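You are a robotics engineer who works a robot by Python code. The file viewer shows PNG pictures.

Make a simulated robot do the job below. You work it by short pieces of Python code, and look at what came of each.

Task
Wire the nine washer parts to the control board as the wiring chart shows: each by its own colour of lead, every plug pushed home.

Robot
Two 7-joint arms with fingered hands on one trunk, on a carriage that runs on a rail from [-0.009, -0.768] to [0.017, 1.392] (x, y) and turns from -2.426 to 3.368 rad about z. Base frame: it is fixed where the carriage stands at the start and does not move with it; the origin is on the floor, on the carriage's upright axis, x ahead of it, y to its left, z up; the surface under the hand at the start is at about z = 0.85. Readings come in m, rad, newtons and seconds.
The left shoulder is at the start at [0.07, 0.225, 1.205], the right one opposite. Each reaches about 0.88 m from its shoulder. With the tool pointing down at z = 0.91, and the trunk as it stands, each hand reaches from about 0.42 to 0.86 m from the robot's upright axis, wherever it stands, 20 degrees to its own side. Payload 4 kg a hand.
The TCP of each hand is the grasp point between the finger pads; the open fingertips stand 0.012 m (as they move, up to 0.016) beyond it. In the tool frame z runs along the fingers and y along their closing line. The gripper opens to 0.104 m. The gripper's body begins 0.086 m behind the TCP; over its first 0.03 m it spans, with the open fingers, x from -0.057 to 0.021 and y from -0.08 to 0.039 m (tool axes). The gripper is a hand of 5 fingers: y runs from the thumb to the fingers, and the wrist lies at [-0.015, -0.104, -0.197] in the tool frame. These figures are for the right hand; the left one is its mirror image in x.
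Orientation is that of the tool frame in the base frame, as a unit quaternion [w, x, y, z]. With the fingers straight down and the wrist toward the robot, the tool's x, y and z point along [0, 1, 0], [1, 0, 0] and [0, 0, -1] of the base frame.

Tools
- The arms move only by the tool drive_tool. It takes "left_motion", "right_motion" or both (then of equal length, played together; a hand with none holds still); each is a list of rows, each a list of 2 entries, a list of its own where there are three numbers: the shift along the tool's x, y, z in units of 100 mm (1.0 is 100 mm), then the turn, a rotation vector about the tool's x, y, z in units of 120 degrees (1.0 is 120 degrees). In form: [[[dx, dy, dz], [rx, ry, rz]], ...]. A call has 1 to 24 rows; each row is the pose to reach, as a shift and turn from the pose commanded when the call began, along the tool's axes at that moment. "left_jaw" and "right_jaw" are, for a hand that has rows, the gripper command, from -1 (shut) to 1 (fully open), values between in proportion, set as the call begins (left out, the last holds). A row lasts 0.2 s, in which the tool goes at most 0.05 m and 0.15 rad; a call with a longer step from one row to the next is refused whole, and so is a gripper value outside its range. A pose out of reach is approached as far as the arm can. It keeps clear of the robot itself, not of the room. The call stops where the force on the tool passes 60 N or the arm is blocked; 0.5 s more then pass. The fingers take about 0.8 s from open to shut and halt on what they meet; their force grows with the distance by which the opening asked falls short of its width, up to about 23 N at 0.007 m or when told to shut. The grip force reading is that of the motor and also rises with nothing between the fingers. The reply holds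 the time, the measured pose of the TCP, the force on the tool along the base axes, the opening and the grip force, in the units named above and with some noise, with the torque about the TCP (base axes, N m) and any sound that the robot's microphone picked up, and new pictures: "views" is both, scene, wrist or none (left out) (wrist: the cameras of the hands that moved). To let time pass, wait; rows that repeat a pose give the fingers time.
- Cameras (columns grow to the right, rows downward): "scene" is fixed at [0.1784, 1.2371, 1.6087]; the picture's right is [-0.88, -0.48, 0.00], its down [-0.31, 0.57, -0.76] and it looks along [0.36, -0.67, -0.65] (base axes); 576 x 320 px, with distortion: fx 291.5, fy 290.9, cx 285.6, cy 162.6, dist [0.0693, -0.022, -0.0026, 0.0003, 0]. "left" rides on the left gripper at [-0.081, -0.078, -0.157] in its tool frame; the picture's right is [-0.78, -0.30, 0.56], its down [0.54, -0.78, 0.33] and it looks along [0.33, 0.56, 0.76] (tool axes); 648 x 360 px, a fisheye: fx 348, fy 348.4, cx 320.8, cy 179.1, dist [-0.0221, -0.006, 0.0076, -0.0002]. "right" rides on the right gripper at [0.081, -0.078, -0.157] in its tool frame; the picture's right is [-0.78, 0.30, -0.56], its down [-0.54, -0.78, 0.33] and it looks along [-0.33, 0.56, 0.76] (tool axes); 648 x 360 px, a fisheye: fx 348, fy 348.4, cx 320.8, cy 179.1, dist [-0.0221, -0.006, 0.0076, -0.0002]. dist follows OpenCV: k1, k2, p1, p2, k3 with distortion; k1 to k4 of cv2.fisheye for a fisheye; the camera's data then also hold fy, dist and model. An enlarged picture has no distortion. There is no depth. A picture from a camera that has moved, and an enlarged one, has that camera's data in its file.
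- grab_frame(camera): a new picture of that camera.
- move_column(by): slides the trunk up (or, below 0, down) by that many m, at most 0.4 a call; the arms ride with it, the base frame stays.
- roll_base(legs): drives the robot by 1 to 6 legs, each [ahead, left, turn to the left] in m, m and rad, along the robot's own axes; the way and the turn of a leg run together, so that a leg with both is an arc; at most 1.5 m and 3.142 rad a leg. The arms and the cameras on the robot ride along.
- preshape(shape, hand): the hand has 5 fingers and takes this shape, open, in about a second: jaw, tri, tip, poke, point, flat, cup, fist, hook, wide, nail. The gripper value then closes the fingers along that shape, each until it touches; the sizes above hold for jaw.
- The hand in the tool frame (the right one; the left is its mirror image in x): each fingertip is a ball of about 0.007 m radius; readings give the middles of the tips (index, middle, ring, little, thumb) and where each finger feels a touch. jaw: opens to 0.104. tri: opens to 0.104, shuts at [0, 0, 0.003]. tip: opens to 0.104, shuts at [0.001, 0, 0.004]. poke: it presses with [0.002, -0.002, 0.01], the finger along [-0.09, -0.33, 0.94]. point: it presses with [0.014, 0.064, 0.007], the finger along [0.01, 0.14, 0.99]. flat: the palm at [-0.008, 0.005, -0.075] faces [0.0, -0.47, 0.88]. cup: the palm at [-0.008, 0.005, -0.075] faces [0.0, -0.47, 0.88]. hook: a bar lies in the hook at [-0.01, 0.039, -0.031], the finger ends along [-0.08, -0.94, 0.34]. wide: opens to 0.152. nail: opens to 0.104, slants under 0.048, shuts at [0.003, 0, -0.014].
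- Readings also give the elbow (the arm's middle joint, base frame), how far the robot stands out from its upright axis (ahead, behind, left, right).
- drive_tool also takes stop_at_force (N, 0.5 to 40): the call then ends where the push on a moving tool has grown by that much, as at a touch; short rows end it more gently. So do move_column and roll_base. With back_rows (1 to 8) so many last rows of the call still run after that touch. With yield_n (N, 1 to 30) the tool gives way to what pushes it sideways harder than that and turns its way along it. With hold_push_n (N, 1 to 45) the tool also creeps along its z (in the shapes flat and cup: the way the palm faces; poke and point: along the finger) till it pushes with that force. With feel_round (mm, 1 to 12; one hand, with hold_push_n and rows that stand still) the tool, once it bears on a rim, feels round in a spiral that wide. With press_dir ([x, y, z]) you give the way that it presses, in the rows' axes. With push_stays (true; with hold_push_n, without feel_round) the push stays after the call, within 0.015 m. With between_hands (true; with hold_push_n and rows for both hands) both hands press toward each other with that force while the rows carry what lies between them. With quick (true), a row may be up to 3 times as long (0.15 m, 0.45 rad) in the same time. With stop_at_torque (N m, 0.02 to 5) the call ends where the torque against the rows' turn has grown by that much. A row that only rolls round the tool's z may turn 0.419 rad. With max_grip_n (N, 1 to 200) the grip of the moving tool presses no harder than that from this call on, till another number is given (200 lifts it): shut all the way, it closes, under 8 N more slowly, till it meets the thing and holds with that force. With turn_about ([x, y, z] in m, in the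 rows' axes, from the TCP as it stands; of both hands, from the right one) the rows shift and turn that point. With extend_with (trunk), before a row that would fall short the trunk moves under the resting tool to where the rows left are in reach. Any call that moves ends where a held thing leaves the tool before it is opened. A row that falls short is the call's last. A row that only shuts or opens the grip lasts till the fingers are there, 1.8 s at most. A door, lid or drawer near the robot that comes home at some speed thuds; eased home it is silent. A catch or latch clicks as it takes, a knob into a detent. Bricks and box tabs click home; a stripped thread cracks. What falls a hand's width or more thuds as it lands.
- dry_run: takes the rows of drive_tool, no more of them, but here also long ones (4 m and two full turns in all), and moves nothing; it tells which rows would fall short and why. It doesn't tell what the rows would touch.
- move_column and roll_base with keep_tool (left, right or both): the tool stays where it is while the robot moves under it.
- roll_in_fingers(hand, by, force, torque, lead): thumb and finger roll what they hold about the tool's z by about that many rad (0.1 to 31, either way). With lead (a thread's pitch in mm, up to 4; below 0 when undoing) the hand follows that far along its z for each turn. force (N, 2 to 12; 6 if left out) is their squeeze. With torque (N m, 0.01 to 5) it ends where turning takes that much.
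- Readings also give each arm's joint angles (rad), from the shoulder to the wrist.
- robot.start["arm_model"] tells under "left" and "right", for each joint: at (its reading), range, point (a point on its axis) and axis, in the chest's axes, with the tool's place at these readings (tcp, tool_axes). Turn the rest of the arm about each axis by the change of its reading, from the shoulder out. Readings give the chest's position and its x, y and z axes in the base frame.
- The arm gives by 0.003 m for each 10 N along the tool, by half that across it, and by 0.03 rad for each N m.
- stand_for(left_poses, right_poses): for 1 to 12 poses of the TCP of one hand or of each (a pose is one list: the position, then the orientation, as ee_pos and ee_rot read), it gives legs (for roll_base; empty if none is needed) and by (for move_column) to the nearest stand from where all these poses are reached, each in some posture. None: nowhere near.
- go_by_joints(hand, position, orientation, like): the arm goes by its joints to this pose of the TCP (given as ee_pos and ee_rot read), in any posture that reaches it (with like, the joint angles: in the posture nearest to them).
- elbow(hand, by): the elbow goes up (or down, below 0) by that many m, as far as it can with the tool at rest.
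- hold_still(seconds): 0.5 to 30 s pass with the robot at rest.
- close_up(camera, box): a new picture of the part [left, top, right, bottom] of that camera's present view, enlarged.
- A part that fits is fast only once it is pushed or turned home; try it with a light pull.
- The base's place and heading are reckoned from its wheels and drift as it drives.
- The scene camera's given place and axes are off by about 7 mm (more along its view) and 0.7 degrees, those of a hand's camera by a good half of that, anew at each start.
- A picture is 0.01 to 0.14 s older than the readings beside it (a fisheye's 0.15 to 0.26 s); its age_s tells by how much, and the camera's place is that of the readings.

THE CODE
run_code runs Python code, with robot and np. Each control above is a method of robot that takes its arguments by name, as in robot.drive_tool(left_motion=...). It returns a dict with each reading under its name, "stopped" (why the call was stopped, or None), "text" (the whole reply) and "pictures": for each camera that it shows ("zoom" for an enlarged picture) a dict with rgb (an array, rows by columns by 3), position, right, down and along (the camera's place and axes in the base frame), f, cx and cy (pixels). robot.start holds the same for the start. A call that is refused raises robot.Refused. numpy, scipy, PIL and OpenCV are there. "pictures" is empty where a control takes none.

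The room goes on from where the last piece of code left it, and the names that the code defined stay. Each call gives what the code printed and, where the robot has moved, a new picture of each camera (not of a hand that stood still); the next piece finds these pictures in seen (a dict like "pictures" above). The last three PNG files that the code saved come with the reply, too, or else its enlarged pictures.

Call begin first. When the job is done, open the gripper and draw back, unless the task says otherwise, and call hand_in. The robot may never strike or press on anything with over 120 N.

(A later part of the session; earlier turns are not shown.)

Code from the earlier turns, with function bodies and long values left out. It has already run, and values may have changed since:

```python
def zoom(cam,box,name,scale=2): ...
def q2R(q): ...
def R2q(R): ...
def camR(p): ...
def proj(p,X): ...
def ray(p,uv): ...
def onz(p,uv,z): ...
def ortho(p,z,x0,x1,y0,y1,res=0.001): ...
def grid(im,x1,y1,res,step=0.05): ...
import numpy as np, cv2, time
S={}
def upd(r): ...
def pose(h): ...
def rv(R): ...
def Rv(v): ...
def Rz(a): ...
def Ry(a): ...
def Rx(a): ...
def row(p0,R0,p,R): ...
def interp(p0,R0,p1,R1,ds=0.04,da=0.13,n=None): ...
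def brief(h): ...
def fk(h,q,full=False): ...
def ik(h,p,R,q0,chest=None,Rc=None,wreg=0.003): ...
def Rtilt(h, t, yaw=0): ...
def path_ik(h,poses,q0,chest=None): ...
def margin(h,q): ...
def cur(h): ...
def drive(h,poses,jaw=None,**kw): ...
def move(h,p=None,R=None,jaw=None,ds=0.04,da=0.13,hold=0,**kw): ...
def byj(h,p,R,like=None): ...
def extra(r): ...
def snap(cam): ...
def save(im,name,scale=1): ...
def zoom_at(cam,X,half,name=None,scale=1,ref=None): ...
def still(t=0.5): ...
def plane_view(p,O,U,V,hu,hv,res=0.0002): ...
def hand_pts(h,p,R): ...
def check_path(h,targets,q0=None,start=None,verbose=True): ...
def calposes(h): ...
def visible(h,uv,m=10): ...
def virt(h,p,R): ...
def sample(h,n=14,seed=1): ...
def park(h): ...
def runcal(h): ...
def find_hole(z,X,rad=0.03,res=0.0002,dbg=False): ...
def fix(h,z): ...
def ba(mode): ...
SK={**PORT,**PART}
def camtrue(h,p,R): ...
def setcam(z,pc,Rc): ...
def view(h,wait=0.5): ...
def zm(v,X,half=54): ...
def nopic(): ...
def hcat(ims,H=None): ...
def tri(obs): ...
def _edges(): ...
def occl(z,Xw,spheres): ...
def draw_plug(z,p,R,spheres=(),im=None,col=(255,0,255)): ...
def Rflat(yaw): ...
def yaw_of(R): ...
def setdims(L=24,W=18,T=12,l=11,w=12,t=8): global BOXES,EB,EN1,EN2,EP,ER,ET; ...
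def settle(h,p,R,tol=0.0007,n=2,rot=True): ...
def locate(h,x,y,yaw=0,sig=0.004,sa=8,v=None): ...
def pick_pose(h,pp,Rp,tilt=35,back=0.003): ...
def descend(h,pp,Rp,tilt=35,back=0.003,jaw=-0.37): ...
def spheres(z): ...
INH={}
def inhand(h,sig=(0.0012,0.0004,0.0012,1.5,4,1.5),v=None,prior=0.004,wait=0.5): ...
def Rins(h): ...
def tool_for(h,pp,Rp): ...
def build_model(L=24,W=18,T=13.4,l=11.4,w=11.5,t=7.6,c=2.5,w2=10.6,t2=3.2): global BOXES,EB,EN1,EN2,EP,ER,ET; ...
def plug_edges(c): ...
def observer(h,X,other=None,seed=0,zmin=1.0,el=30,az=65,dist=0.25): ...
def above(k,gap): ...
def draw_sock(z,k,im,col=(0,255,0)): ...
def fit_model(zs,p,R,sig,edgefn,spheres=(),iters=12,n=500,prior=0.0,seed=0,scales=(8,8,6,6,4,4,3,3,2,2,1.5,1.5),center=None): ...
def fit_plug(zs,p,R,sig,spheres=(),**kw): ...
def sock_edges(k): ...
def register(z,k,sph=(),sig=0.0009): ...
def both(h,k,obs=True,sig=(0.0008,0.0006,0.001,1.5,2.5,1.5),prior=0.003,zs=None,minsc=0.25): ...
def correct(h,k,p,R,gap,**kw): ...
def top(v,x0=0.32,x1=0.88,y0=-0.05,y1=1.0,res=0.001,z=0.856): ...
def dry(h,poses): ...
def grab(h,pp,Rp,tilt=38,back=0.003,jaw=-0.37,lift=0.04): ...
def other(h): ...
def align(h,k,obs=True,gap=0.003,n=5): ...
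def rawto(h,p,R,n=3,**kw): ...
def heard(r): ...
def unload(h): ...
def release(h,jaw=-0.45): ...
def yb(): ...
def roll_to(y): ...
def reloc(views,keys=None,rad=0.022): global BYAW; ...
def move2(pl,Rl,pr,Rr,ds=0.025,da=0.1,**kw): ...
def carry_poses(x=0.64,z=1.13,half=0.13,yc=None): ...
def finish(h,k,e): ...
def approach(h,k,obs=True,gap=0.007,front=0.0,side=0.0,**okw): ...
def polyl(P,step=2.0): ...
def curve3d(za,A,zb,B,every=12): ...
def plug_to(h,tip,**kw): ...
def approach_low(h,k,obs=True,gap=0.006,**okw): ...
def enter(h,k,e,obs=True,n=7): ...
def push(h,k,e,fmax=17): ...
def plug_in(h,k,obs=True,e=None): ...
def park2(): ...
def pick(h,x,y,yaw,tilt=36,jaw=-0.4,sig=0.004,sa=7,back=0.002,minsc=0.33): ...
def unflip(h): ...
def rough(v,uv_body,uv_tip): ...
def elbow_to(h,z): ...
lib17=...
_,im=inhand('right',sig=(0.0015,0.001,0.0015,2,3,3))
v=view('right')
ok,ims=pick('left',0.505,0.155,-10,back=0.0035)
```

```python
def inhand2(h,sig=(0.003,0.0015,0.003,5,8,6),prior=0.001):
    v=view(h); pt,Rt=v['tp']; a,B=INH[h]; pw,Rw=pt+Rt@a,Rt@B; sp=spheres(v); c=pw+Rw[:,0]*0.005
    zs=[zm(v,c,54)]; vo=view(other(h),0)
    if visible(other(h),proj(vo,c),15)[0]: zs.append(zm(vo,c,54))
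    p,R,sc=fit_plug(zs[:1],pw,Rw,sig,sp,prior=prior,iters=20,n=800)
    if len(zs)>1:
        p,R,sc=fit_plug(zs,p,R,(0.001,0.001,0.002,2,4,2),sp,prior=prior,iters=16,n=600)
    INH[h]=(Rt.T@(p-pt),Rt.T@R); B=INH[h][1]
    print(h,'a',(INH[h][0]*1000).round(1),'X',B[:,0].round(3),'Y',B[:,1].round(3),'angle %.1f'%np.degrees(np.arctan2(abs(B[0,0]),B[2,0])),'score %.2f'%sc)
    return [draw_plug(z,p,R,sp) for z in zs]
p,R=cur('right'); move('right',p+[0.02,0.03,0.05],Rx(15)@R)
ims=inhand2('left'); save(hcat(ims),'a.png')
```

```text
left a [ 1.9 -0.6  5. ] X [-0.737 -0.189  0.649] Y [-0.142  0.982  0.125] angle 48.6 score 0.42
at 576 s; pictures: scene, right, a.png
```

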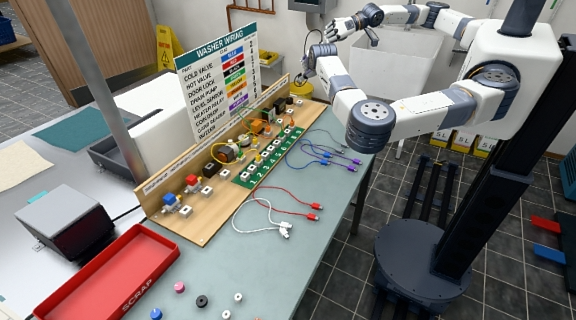

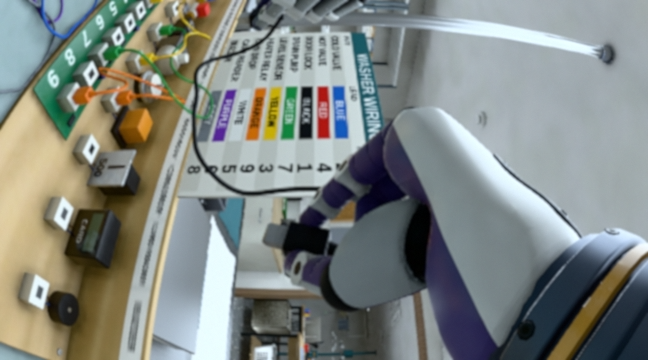

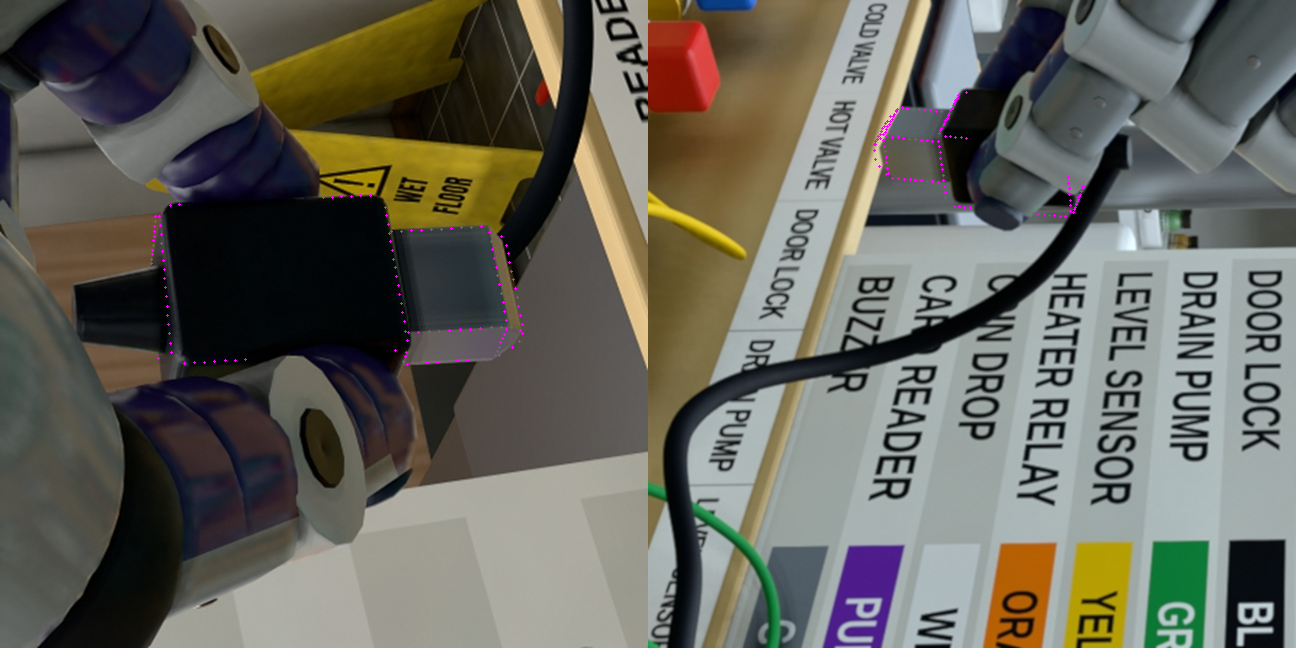

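```python
move2(*carry_poses(x=0.62,z=1.2,half=0.15)); roll_to(0.65)
move2(*carry_poses(x=0.68,z=1.08,half=0.15))
vl=view('left'); vr=view('right',0); reloc([vl,vr])
save(hcat([zm(vl,SK['door'],100)['rgb'],zm(vr,SK['door'],100)['rgb']],560),'a.png')
```

```text
left p=[0.6142 0.3229 1.203 ] F=[ 0.4 -0.2 -0.9] w=0.0076 gf=10.8 [ 1.58  1.01 -1.31  1.88 -1.48  0.68  2.21]
right p=[0.6106 0.0223 1.2036] F=[ 0.1  0.3 -1.2] w=0.0067 gf=10.1 [ 1.72  1.03 -1.46  1.96 -1.65  0.67  2.31] 
base [0.009, 0.6718, -0.01] None 
left p=[0.6735 0.82   1.0837] F=[ 0.5  0.  -0.4] w=0.0077 gf=10.8 [ 1.34  0.95 -1.35  1.72 -1.48  0.48  1.96]
right p=[0.6739 0.5205 1.0813] F=[-0.4  0.2  0.4] w=0.0067 gf=10.1 [ 1.47  0.92 -1.52  1.76 -1.73  0.45  2.15] 
reloc n=12 shift mm [-0.4 -0.2] yaw -0.31 max resid 2.8
at 584 s; pictures: scene, right, left, a.png
```

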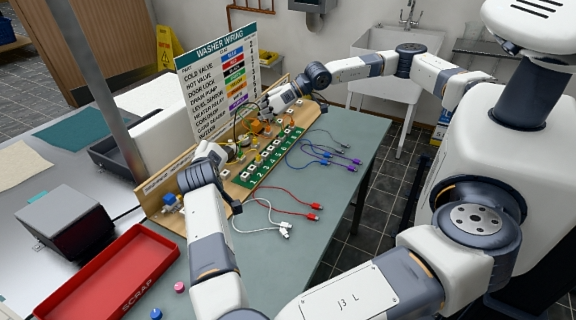

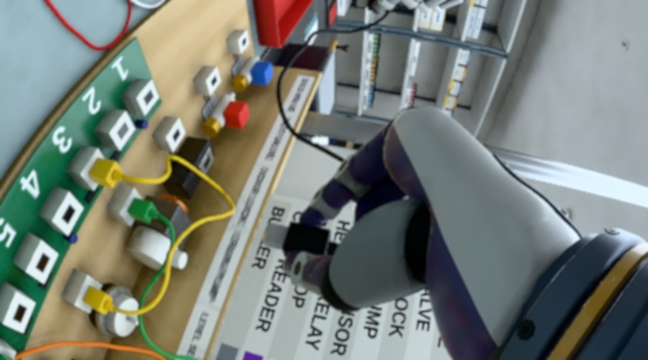

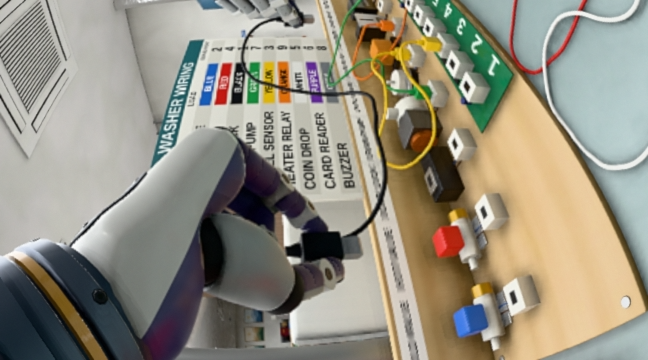

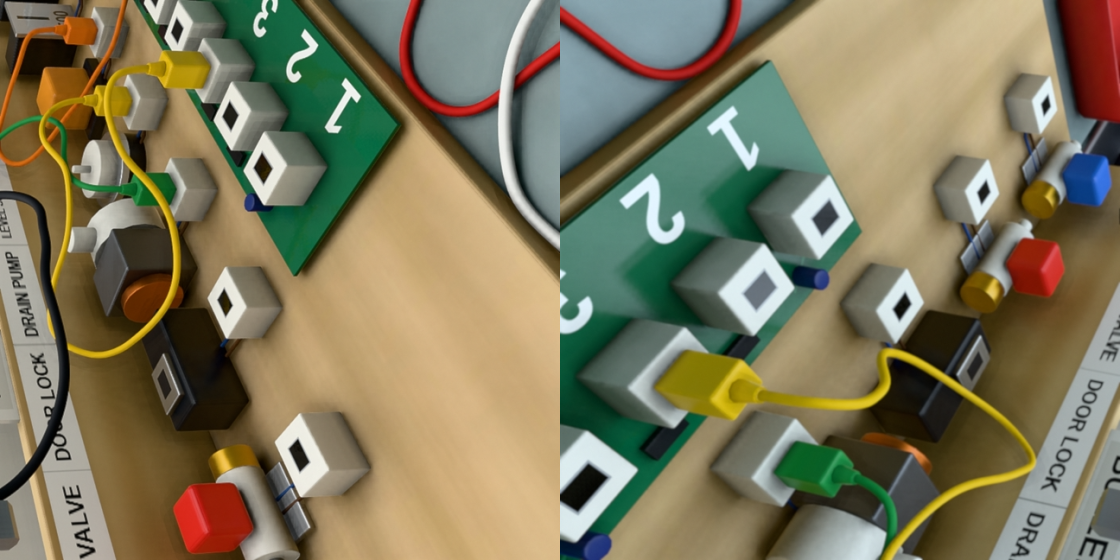

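```python
approach('right','door',front=0.025)
ok,e,ims=align('right','door'); print(ok); save(hcat(ims,500),'a.png')
```

```text
right in hand [-3.2749  0.2264  7.7494] X [ 0.812 -0.069  0.58 ] angle 54.5 change mm [ 0.3 -0.3  0.5] deg [-1.5 -1.3  0.7] score 0.54
right in hand [-3.8304  0.8139  7.4126] X [ 0.802 -0.112  0.587] angle 53.8 change mm [-0.7 -0.5 -0.1] deg [-0.9  0.6  2.5] score 0.52
right p=[0.7618 0.6461 0.9146] F=[ 0.2  0.1 -0.6] w=0.0077 gf=10.1 [1.237, 0.389, -1.63, 1.155, -2.159, 0.127, 2.47]
  view 0 socket off [0.  0.1 0.3] score 0.62
  view 1 socket off [ 1.7  0.8 -0.1] score 0.59
right a [-2.3 -0.1  5.8] angle 54.4 tip-socket mm [-0.7 -0.5  2.8] rot err [ 2.8  0.6 -0.9] score 0.40
True
at 595 s; pictures: scene, right, left, a.png
```

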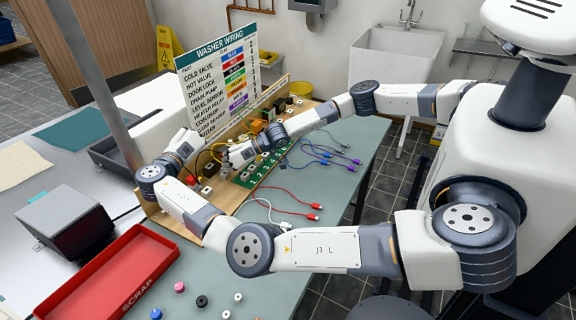

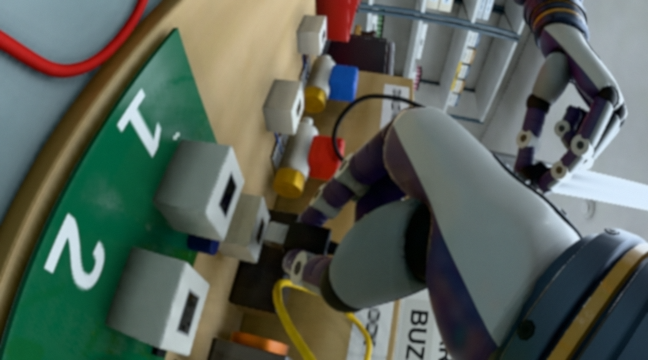

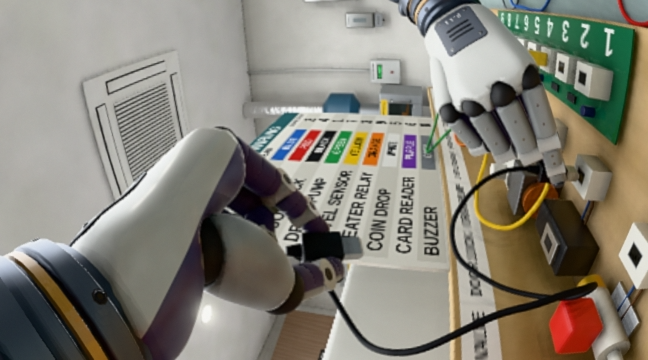

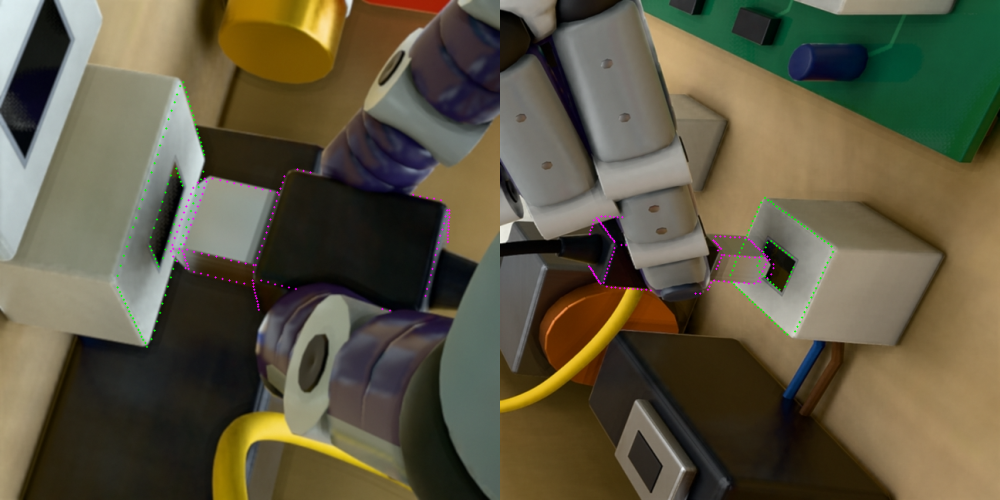

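```python
sn,ims=plug_in('right','door',e=e); save(hcat(ims,430),'a.png')
```

```text
view 0 socket off [-0.2  0.7  0.4] score 0.52
  view 1 socket off [ 1.7  1.  -0.3] score 0.56
right a [-2.2 -0.4  5.2] angle 53.5 tip-socket mm [-0.5  0.1  0.7] rot err [ 3.3 -0.4 -1.9] score 0.42
   F [0.04, 0.41, -0.61]
  view 0 socket off [-0.2  0.  -0.8] score 0.40
  view 1 socket off [ 1.7  1.  -0.5] score 0.43
right a [-2.3 -0.3  5. ] angle 54.0 tip-socket mm [-0.9 -0.2 -1.3] rot err [ 3.   0.1 -1.5] score 0.42
   F [0.04, 0.02, 0.26]
  view 0 socket off [-0.4  0.9 -0.5] score 0.41
  view 1 socket off [ 1.6  1.1 -0.6] score 0.36
right a [-3.2  0.9  5.2] angle 52.8 tip-socket mm [ 0.5 -0.2 -4.5] rot err [-0.3 -1.1 -1.1] score 0.33
   F [-0.31, 2.36, 1.83]
4.8mm [-0.9  2.1  3.5] ; 6.6mm [-0.4  2.   4.4] ; 6.7mm [-1.   1.6  6.7] ; 8.8mm [-1.   1.6  9.8] ; 12.9mm [-1.8  0.4  8.2] heard: snap; 13.3mm [-2.6 -0.3 11.5] 
released right p=[0.7358 0.6445 0.9182] F=[ 0.5 -0.6  0.2] w=0.0275 gf=0.1
at 614 s; pictures: scene, right, a.png
```

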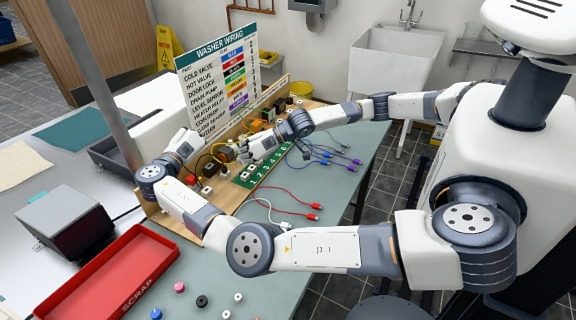

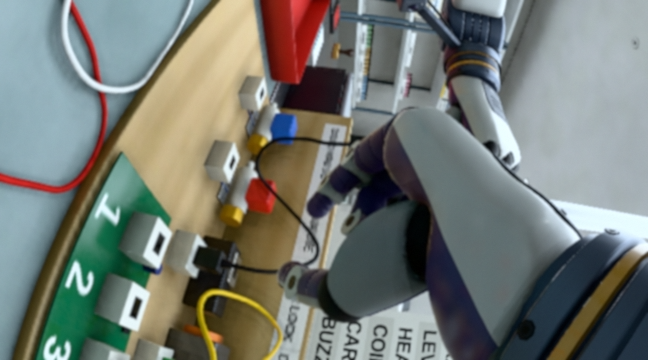

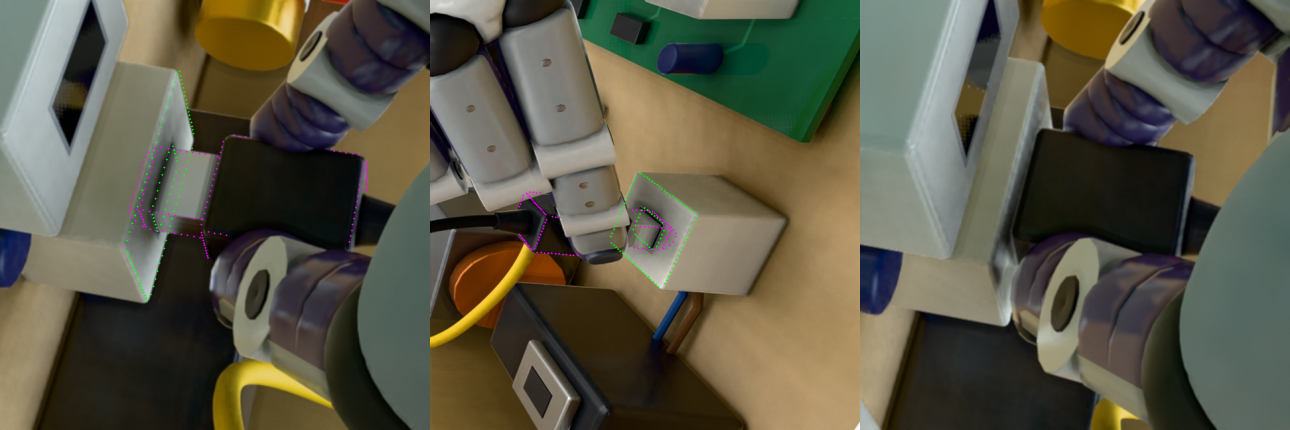

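```python
move('right',[0.60,0.48,1.08],Rtilt('right',35,20))
p,R=tool_for('left',np.array([0.68,0.64,1.10]),Rins('left')); move('left',p,R,ds=0.025,da=0.1); print(S['left_joint angles'])
ims=inhand2('left',sig=(0.0015,0.001,0.0015,3,6,5),prior=0.002)
p,R=tool_for('left',above(1,0.05)-[0.02,0,0],Rins('left')); move('left',p,R,ds=0.02,da=0.1); print(brief('left'),S['left_joint angles'])
v=view('right'); save(hcat([ims[0],zm(v,SK[1]+[0.05,0,0.04],110)['rgb']],500),'a.png')
```

```text
[1.6, 0.539, -1.653, 1.649, -2.124, 0.422, 2.838]
left a [ 2.8 -1.7  5.9] X [-0.754 -0.23   0.615] Y [-0.219  0.971  0.095] angle 50.8 score 0.47
left p=[0.669  0.6281 0.9666] F=[ 0.1 -0.2  0.3] w=0.0052 gf=10.8 [0.916, 0.429, -1.134, 1.611, -2.566, 0.534, 2.641]
at 621 s; pictures: scene, right, left, a.png
```

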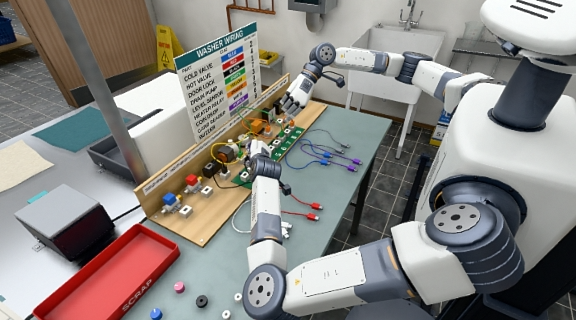

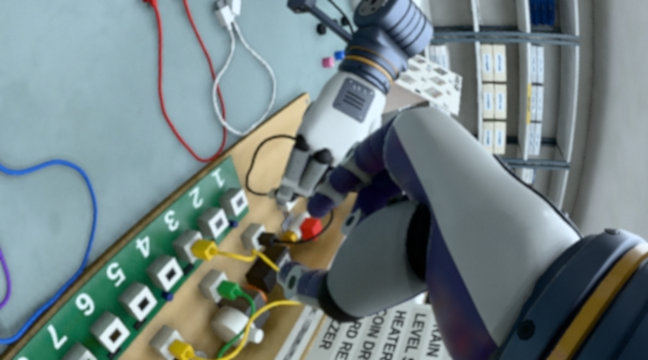

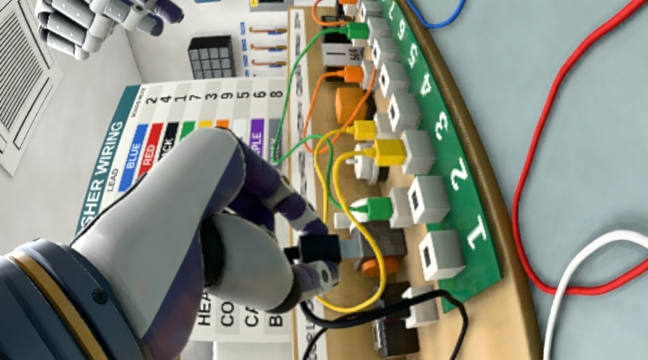

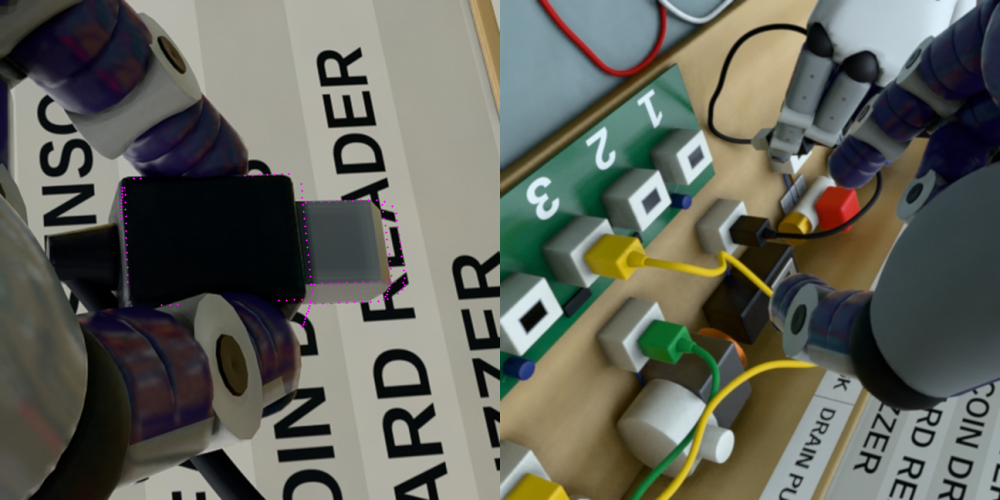

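```python
approach_low('left',1,gap=0.01)
p,R,zs,ims=both('left',1,sig=(0.0015,0.001,0.0015,3,4,4),prior=0.002)
ok,e,ims=align('left',1); print(ok); save(hcat(ims,560),'a.png')
```

```text
view 0 socket off [-0.2 -0.1 -0.4] score 0.48
  view 1 socket off [ 0.  -0.1 -0.1] score 0.68
left a [ 3.7 -1.   5. ] angle 45.2 tip-socket mm [ 2.9 -2.5 11.2] rot err [-1.7 -5.5 -0.7] score 0.53
  view 0 socket off [-0.1  0.2 -0.6] score 0.50
  view 1 socket off [ 0.3 -0.1  0. ] score 0.68
left a [ 3.6 -1.   4.9] angle 45.1 tip-socket mm [ 2.8 -2.6 11.3] rot err [-1.5 -5.6 -0.3] score 0.53
  view 0 socket off [-0.   0.5 -0.7] score 0.55
  view 1 socket off [0.3 0.  0.2] score 0.61
left a [ 3.5 -1.3  4.6] angle 45.2 tip-socket mm [-1.2 -0.2  2. ] rot err [-1.2 -1.4  0.8] score 0.51
True
at 629 s; pictures: scene, right, left, a.png
```

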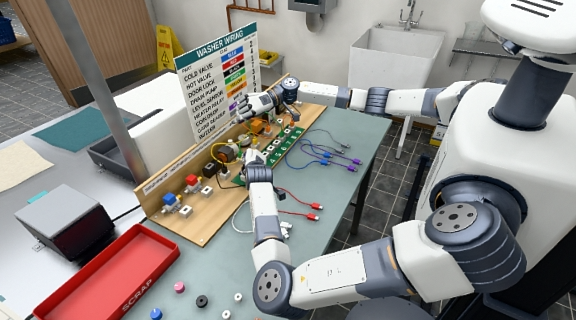

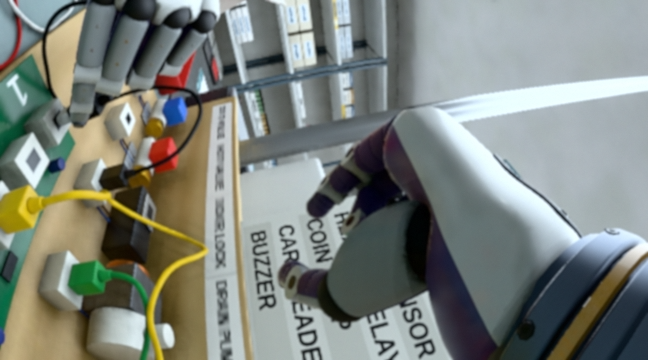

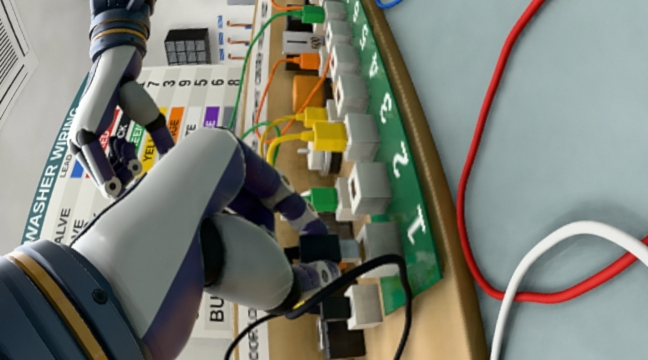

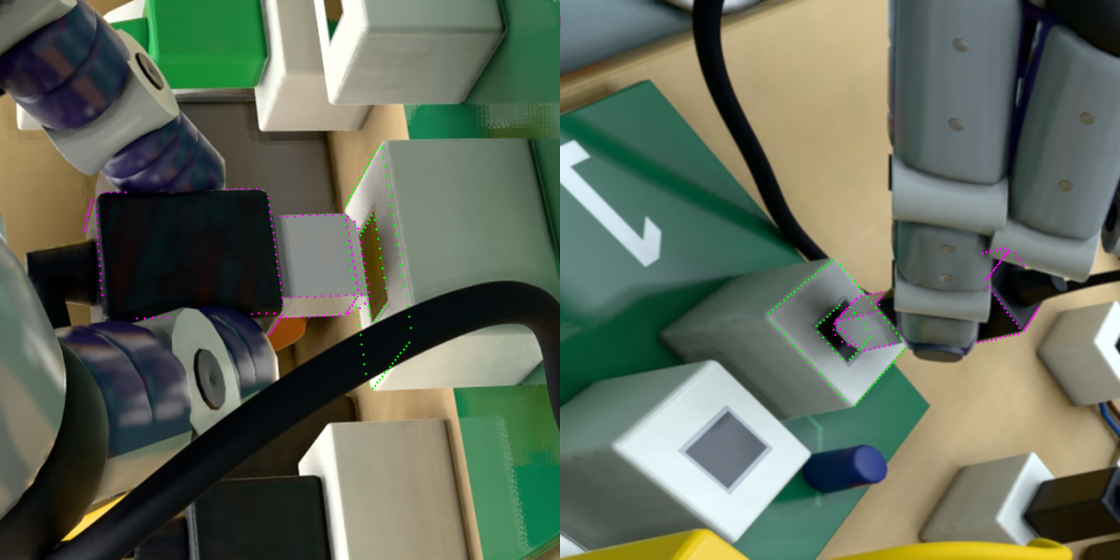

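```python
sn,ims=plug_in('left',1,e=e); save(hcat(ims,430),'a.png')
```

```text
view 0 socket off [0.5 1.1 0.2] score 0.46
  view 1 socket off [0.3 0.  0.2] score 0.60
left a [ 3.5 -1.6  4.1] angle 44.7 tip-socket mm [ 0.2 -0.5 -0.8] rot err [-1.9 -2.   1. ] score 0.45
   F [-0.01, 0.02, 0.04]
  view 0 socket off [0.2 0.4 0.2] score 0.34
  view 1 socket off [ 0.4 -0.1  0.1] score 0.48
left a [ 3.2 -1.4  4.1] angle 43.0 tip-socket mm [ 0.3 -0.8 -2.9] rot err [-3.3 -3.8  1. ] score 0.38
   F [-0.09, -0.82, 1.81]
6.0mm [-0.1 -0.9  3.1] ; 7.4mm [-0.1 -1.8  3.1] ; 9.5mm [-0.  -0.8  5.4] ; 10.2mm [-0.3 -0.1  7.4] ; 11.6mm [-0.8 -0.1  9.6] ; 15.2mm [-0.6  0.4  8.8] heard: snap; 15.4mm [ 0.5  0.6 11.1] 
released left p=[0.6615 0.6273 0.9274] F=[ 0.1  0.6 -0.4] w=0.0304 gf=0.1
at 647 s; pictures: scene, left, a.png
```

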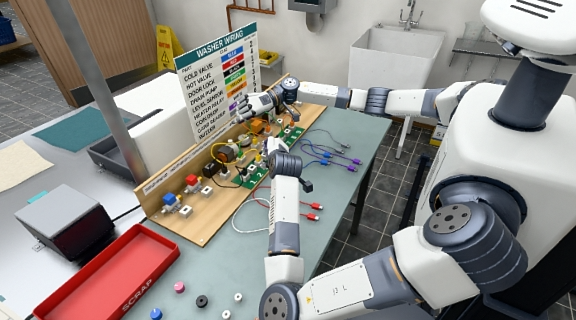

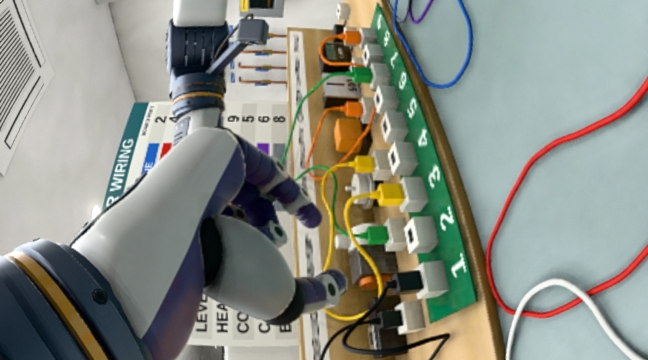

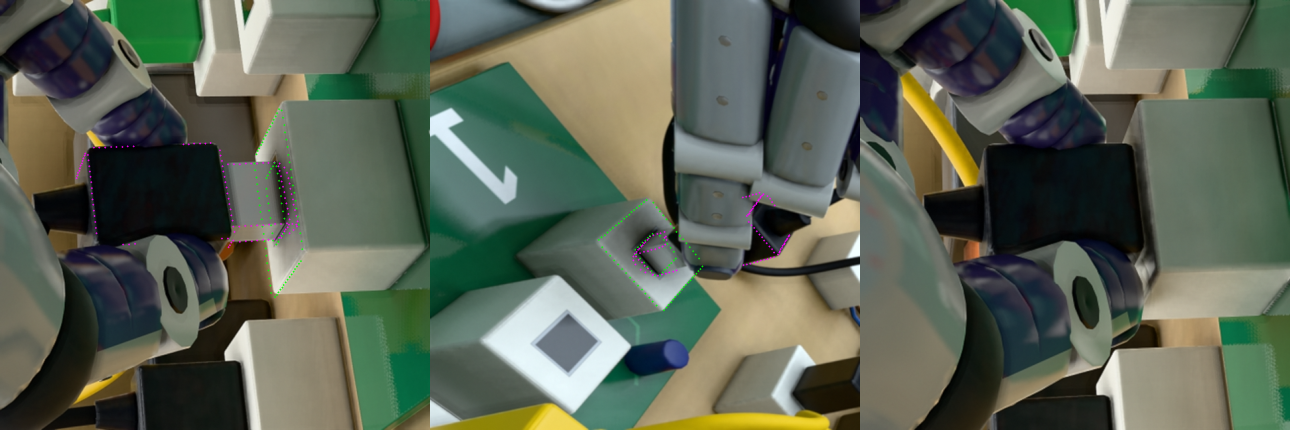

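```python
move('right',[0.58,0.48,1.12],Rtilt('right',30,20)); park2(); unflip('left'); unflip('right')
roll_to(0.80)
p,R=np.array([0.56,0.77,1.0]),Rtilt('right',0,0); check_path('right',[(p,R)]); move('right',p,R,jaw=-0.4)
v=view('right'); z=zm(v,[0.48,0.77,0.856],80)
save(hcat([grid(ortho(z,0.862,0.42,0.54,0.71,0.83,0.0002),0.54,0.83,0.0002,0.01),z['rgb']],600),'a.png')
vl=view('left',0); save(top(vl,0.35,0.9,0.45,1.0,0.001),'b.png')
```

```text
left p=[0.4515 1.031  1.1349] F=[-0.4 -1.1 -0.5] w=0.0304 gf=0.0 [ 0.84  1.35 -0.42  1.81 -1.08  1.6   2.01]
right p=[0.4465 0.3121 1.1291] F=[-0.4  0.   0.1] w=0.0275 gf=0.2 [ 1.43  1.44 -1.13  1.84 -0.98  1.45  1.96] 
base [0.0108, 0.7971, 0.004] None 
[0.56 0.77 1.  ] err 0.0000 marg 0.54 zmin 0.988 xmax 0.618 [ 1.37  0.54 -1.38  1.53 -1.36  1.12  2.46]
at 658 s; pictures: scene, right, left, a.png, b.png
```

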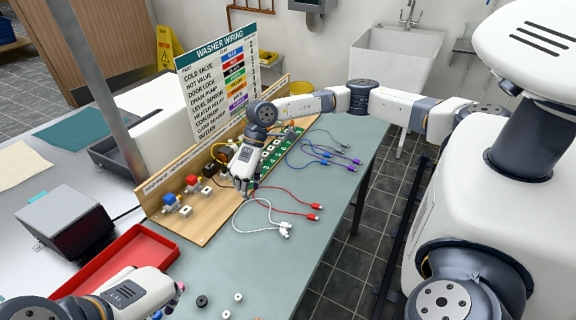

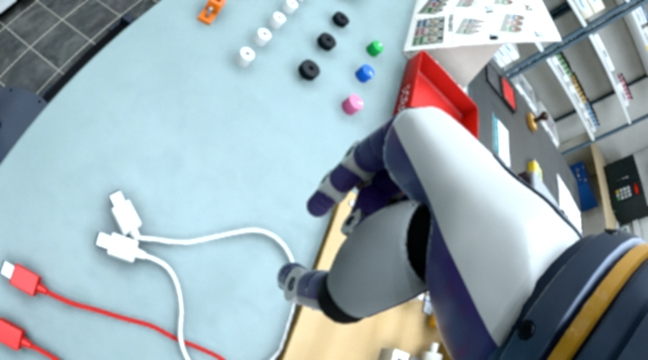

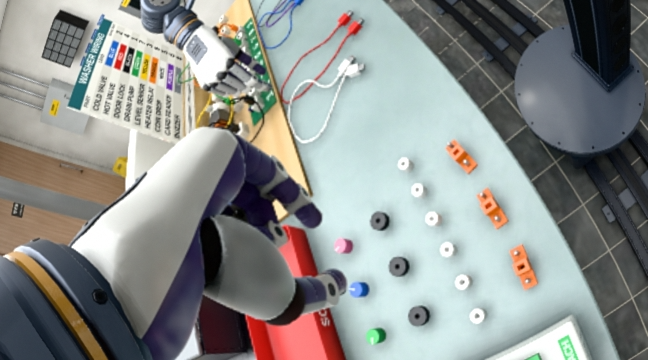

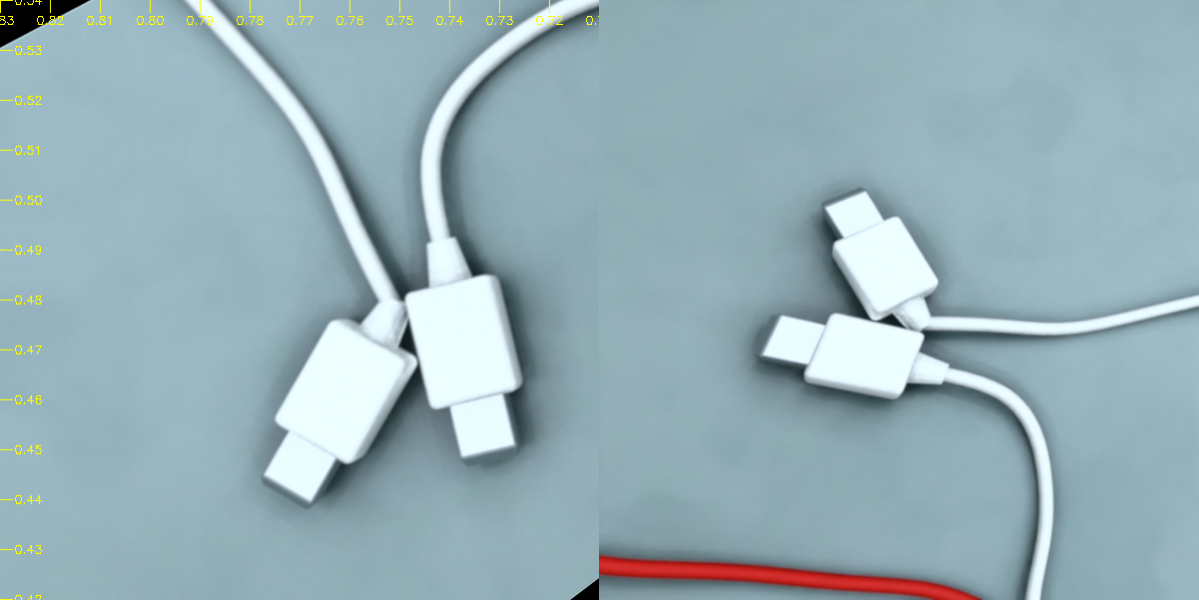

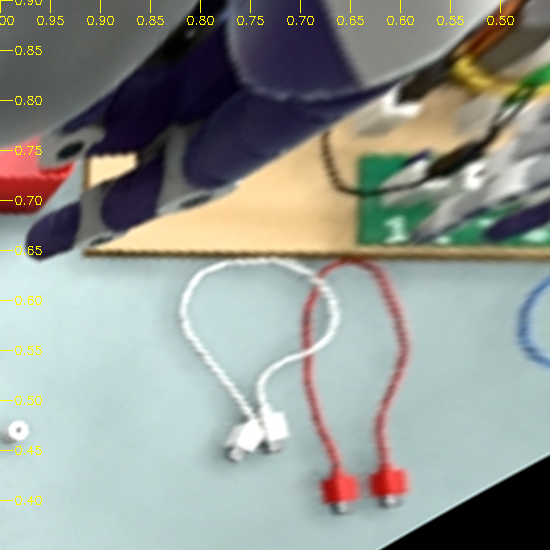

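```python
pA,RA,_,imA=locate('right',0.4705,0.737,12,v=v,sig=0.0015,sa=3)
pB,RB,_,imB=locate('right',0.4605,0.7605,-30,v=v,sig=0.0015,sa=3)
move('right',[0.52,0.58,1.05],Rtilt('right',0,0))
p,R=pick_pose('left',pB,RB,20); check_path('left',[(p+[0,0,0.12],R),(p,R)]); move('left',p+[0,0,0.14],R,jaw=-0.47)
ok,ims=grab('left',pB,RB,tilt=20,back=-0.005,jaw=-0.47,lift=0.008)
save(hcat([imA,imB]+ims,400),'a.png')
```

```text
plug [0.4721 0.7377 0.8557] yaw 11.3 score 0.55 px [123. 249.] [ True]
plug [0.4619 0.7622 0.8557] yaw -28.8 score 0.52 px [127. 218.] [ True]
[0.4652 0.7597 0.98  ] err 0.0000 marg 0.26 zmin 0.969 xmax 0.587 [ 1.12  0.15 -1.06  1.28 -1.41  1.75  2.29]
[0.4652 0.7597 0.86  ] err 0.0000 marg 0.39 zmin 0.849 xmax 0.587 [ 0.98  0.12 -1.15  1.11 -1.52  1.62  2.07]
re-seen [-0.2  1.4  0. ] yaw -28.5 score 0.48
STOPPED: stopped in row 5 (left hand): the force on the tool changed by as much as was asked; the commanded pose now lies on the row's line, as far along as the tool got
at pick, off [ 2.1 -0.3  2.4] [0.25, 0.86, 4.51] 
left p=[0.4593 0.7644 0.8693] F=[ 0.2 -0.2  0.1] w=0.0109 gf=9.9 left_touch: [[-0.0035, 0.0091, 0.0038], -, -, -, [-0.0008, -0.0093, 0.0024]]
left in hand [ 4.854  -0.7143  4.442 ] X [-0.914 -0.028  0.405] angle 66.1 change mm [-1.3 -0.3 -0.5] deg [-0.2  3.9 -1.9] score 0.50
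at 673 s; pictures: scene, right, left, a.png
```

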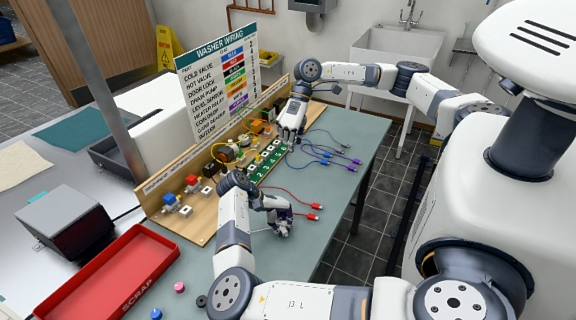

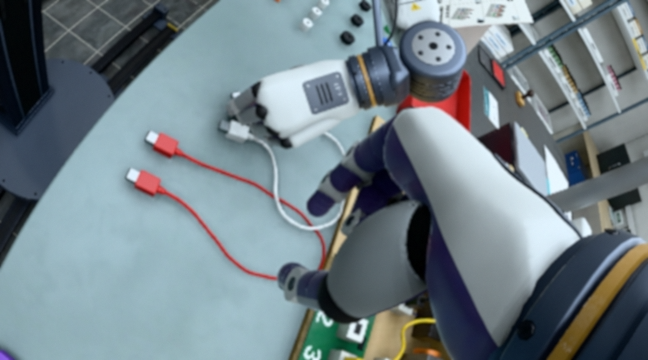

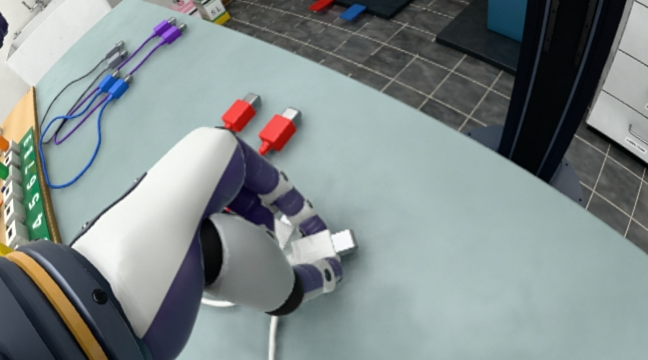

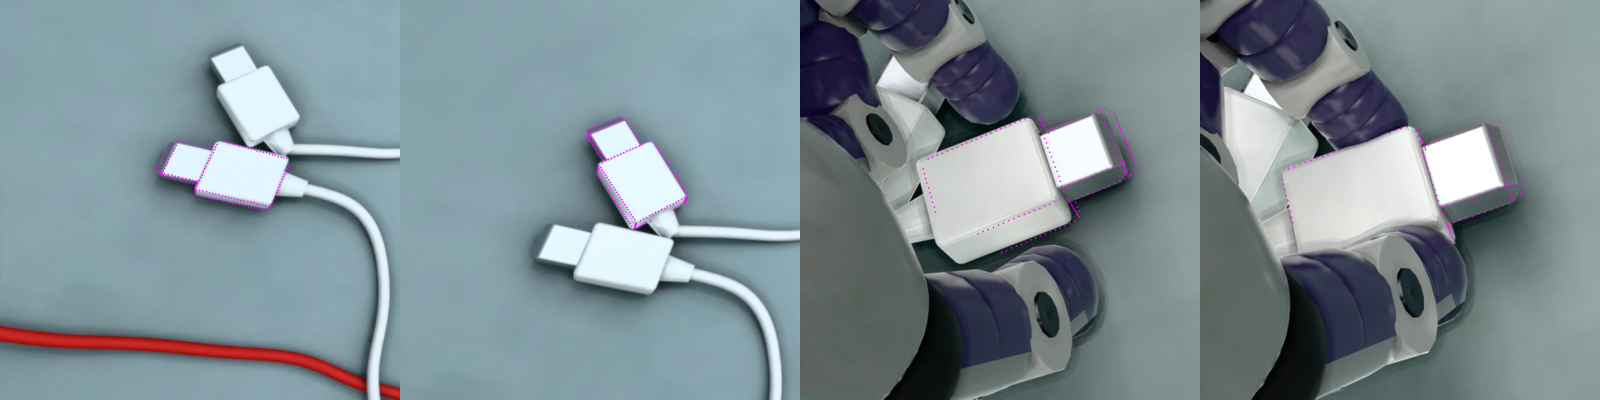

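```python
p,R=cur('left'); move('left',p+[0,0.02,0.002],R,ds=0.01)
move('left',[0.44,0.85,0.871],Rz(25)@R,ds=0.012,da=0.06)
r=move('left',[0.44,0.85,0.860],ds=0.003,stop_at_force=3)
move('left',jaw=-0.4,hold=3); p,R=cur('left'); move('left',p+[0,0,0.05],ds=0.015)
move('left',[0.48,0.98,1.02],Rtilt('left',-15,-5))
ok,ims=pick('right',0.472,0.738,11,back=0.004)
if ok: move('right',[0.47,0.69,0.93],ds=0.02)
save(hcat(ims,400),'a.png')
```

```text
STOPPED: stopped in row 4 (left hand): the force on the tool changed by as much as was asked; the commanded pose now lies on the row's line, as far along as the tool got
OFF by [-0.0043 -0.0041 -0.0011] [-0.0027 -0.0025 -0.0027]
plug [0.4705 0.7368 0.8557] yaw 15.6 score 0.54 px [245. 253.] [ True]
re-seen [1.1 0.6 0. ] yaw 16.3 score 0.59
STOPPED: stopped in row 5 (right hand): the force on the tool changed by as much as was asked; the commanded pose now lies on the row's line, as far along as the tool got
at pick, off [ 1.4 -0.3  2.8] [-1.23, -0.73, 4.35] [[-0.0048, 0.0242, 0.0109], None, None, None, [-0.0047, -0.0262, 0.012]]
right p=[0.4764 0.7396 0.9011] F=[ 0.7  0.3 -0.3] w=0.0114 gf=10.2 right_touch: [[0.0012, 0.0067, 0.0033], -, -, -, [0.0006, -0.0108, 0.0033]]
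right in hand [ 2.9789 -1.2516 10.3978] X [ 0.814 -0.043  0.579] angle 54.6 change mm [ 1.6  0.8 -1.3] deg [-0.4 -0.6  2.4] score 0.49
[ 1.19  0.35 -1.45  1.08 -1.04  1.61  2.18]
at 697 s; pictures: scene, right, left, a.png
```

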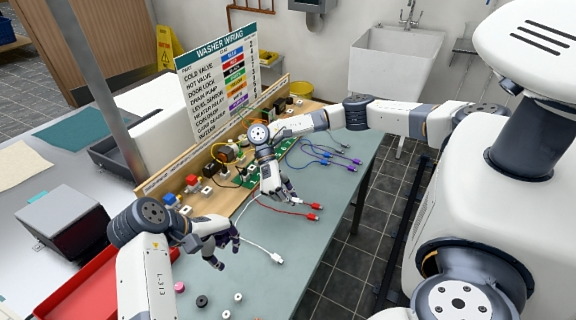

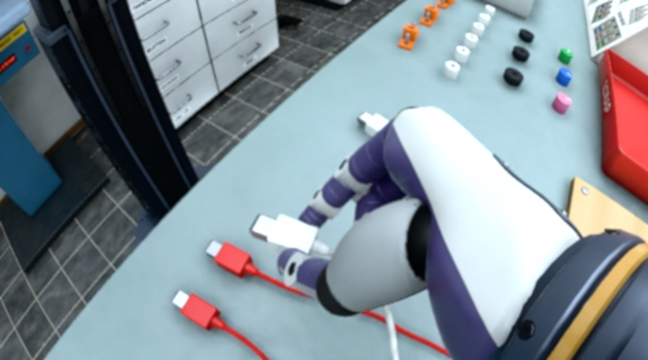

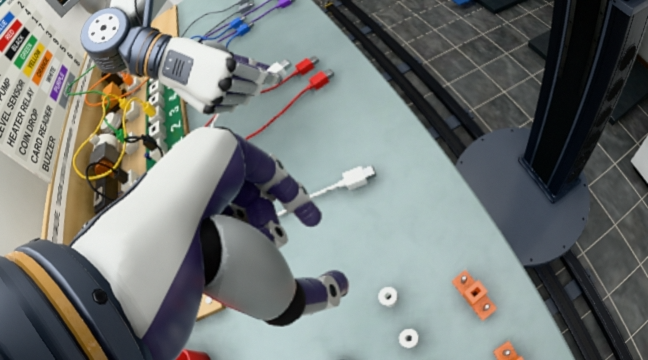

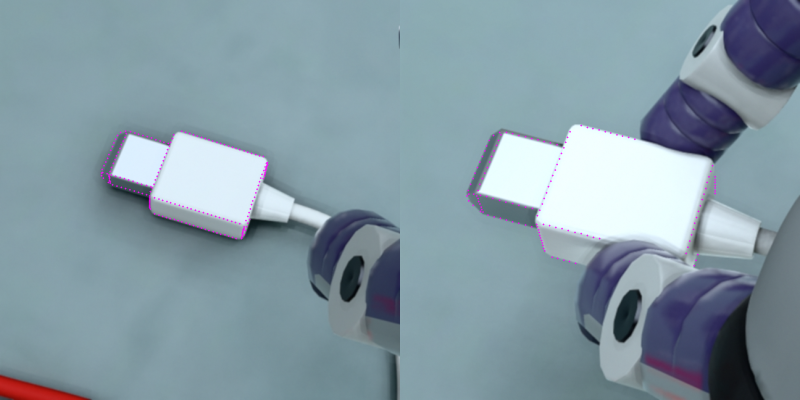

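```python
v=view('left'); x,y,yw=rough(v,(354,177),(369,172)); print(x,y,yw)
ok,ims=pick('left',x,y,yw,back=0.003)
if ok:
    move2([0.48,0.90,1.02],None,[0.48,0.70,1.02],None,ds=0.02)
    move2(*carry_poses(x=0.62,z=1.18,half=0.14))
save(hcat(ims,400),'a.png')
```

```text
0.43916573208060733 0.8488895012674098 -12.97032298873387
plug [0.4378 0.848  0.8557] yaw -9.0 score 0.57 px [391. 261.] [ True]
re-seen [0.5 1.6 0. ] yaw -9.5 score 0.61
STOPPED: stopped in row 5 (left hand): the force on the tool changed by as much as was asked; the commanded pose now lies on the row's line, as far along as the tool got
at pick, off [0.4 1.2 1.9] [0.3, 0.24, 2.46] [None, None, None, None, [0.0052, -0.0253, 0.0106]]
left p=[0.4431 0.8493 0.9005] F=[ 0.4  0.1 -0.5] w=0.0174 gf=10.2 left_touch: [[-0.0003, 0.0107, 0.0033], -, -, -, [-0.0012, -0.0072, 0.0028]] | right_touch: [[0.0012, 0.0068, 0.0043], -, -, -, [0.001, -0.0108, 0.0033]]
left in hand [-0.1255  1.1882  6.6884] X [-0.808 -0.015  0.589] angle 53.9 change mm [-0.8  1.1 -0.9] deg [-2.  -0.1 -0.9] score 0.51
[ 1.03  0.44 -1.24  1.32 -1.19  1.56  2.4 ]
left p=[0.4791 0.9005 1.0184] F=[ 0.3  0.8 -0.6] w=0.0174 gf=10.5 [ 1.22  0.51 -1.16  1.31 -1.05  1.75  2.47]
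right p=[0.4805 0.7016 1.0182] F=[ 0.3 -0.5 -0.6] w=0.0113 gf=10.3 [ 1.35  0.48 -1.38  1.25 -0.93  1.74  2.34] 
left p=[0.6159 0.9379 1.1841] F=[ 0.  -0.6  0.5] w=0.0155 gf=10.5 [ 1.24  0.91 -0.9   1.96 -1.8   0.94  2.18]
right p=[0.6125 0.6582 1.1877] F=[0.5 0.2 0. ] w=0.0113 gf=9.9 [ 1.43  0.98 -1.15  2.02 -1.88  0.81  2.4 ]
at 717 s; pictures: scene, right, left, a.png
```

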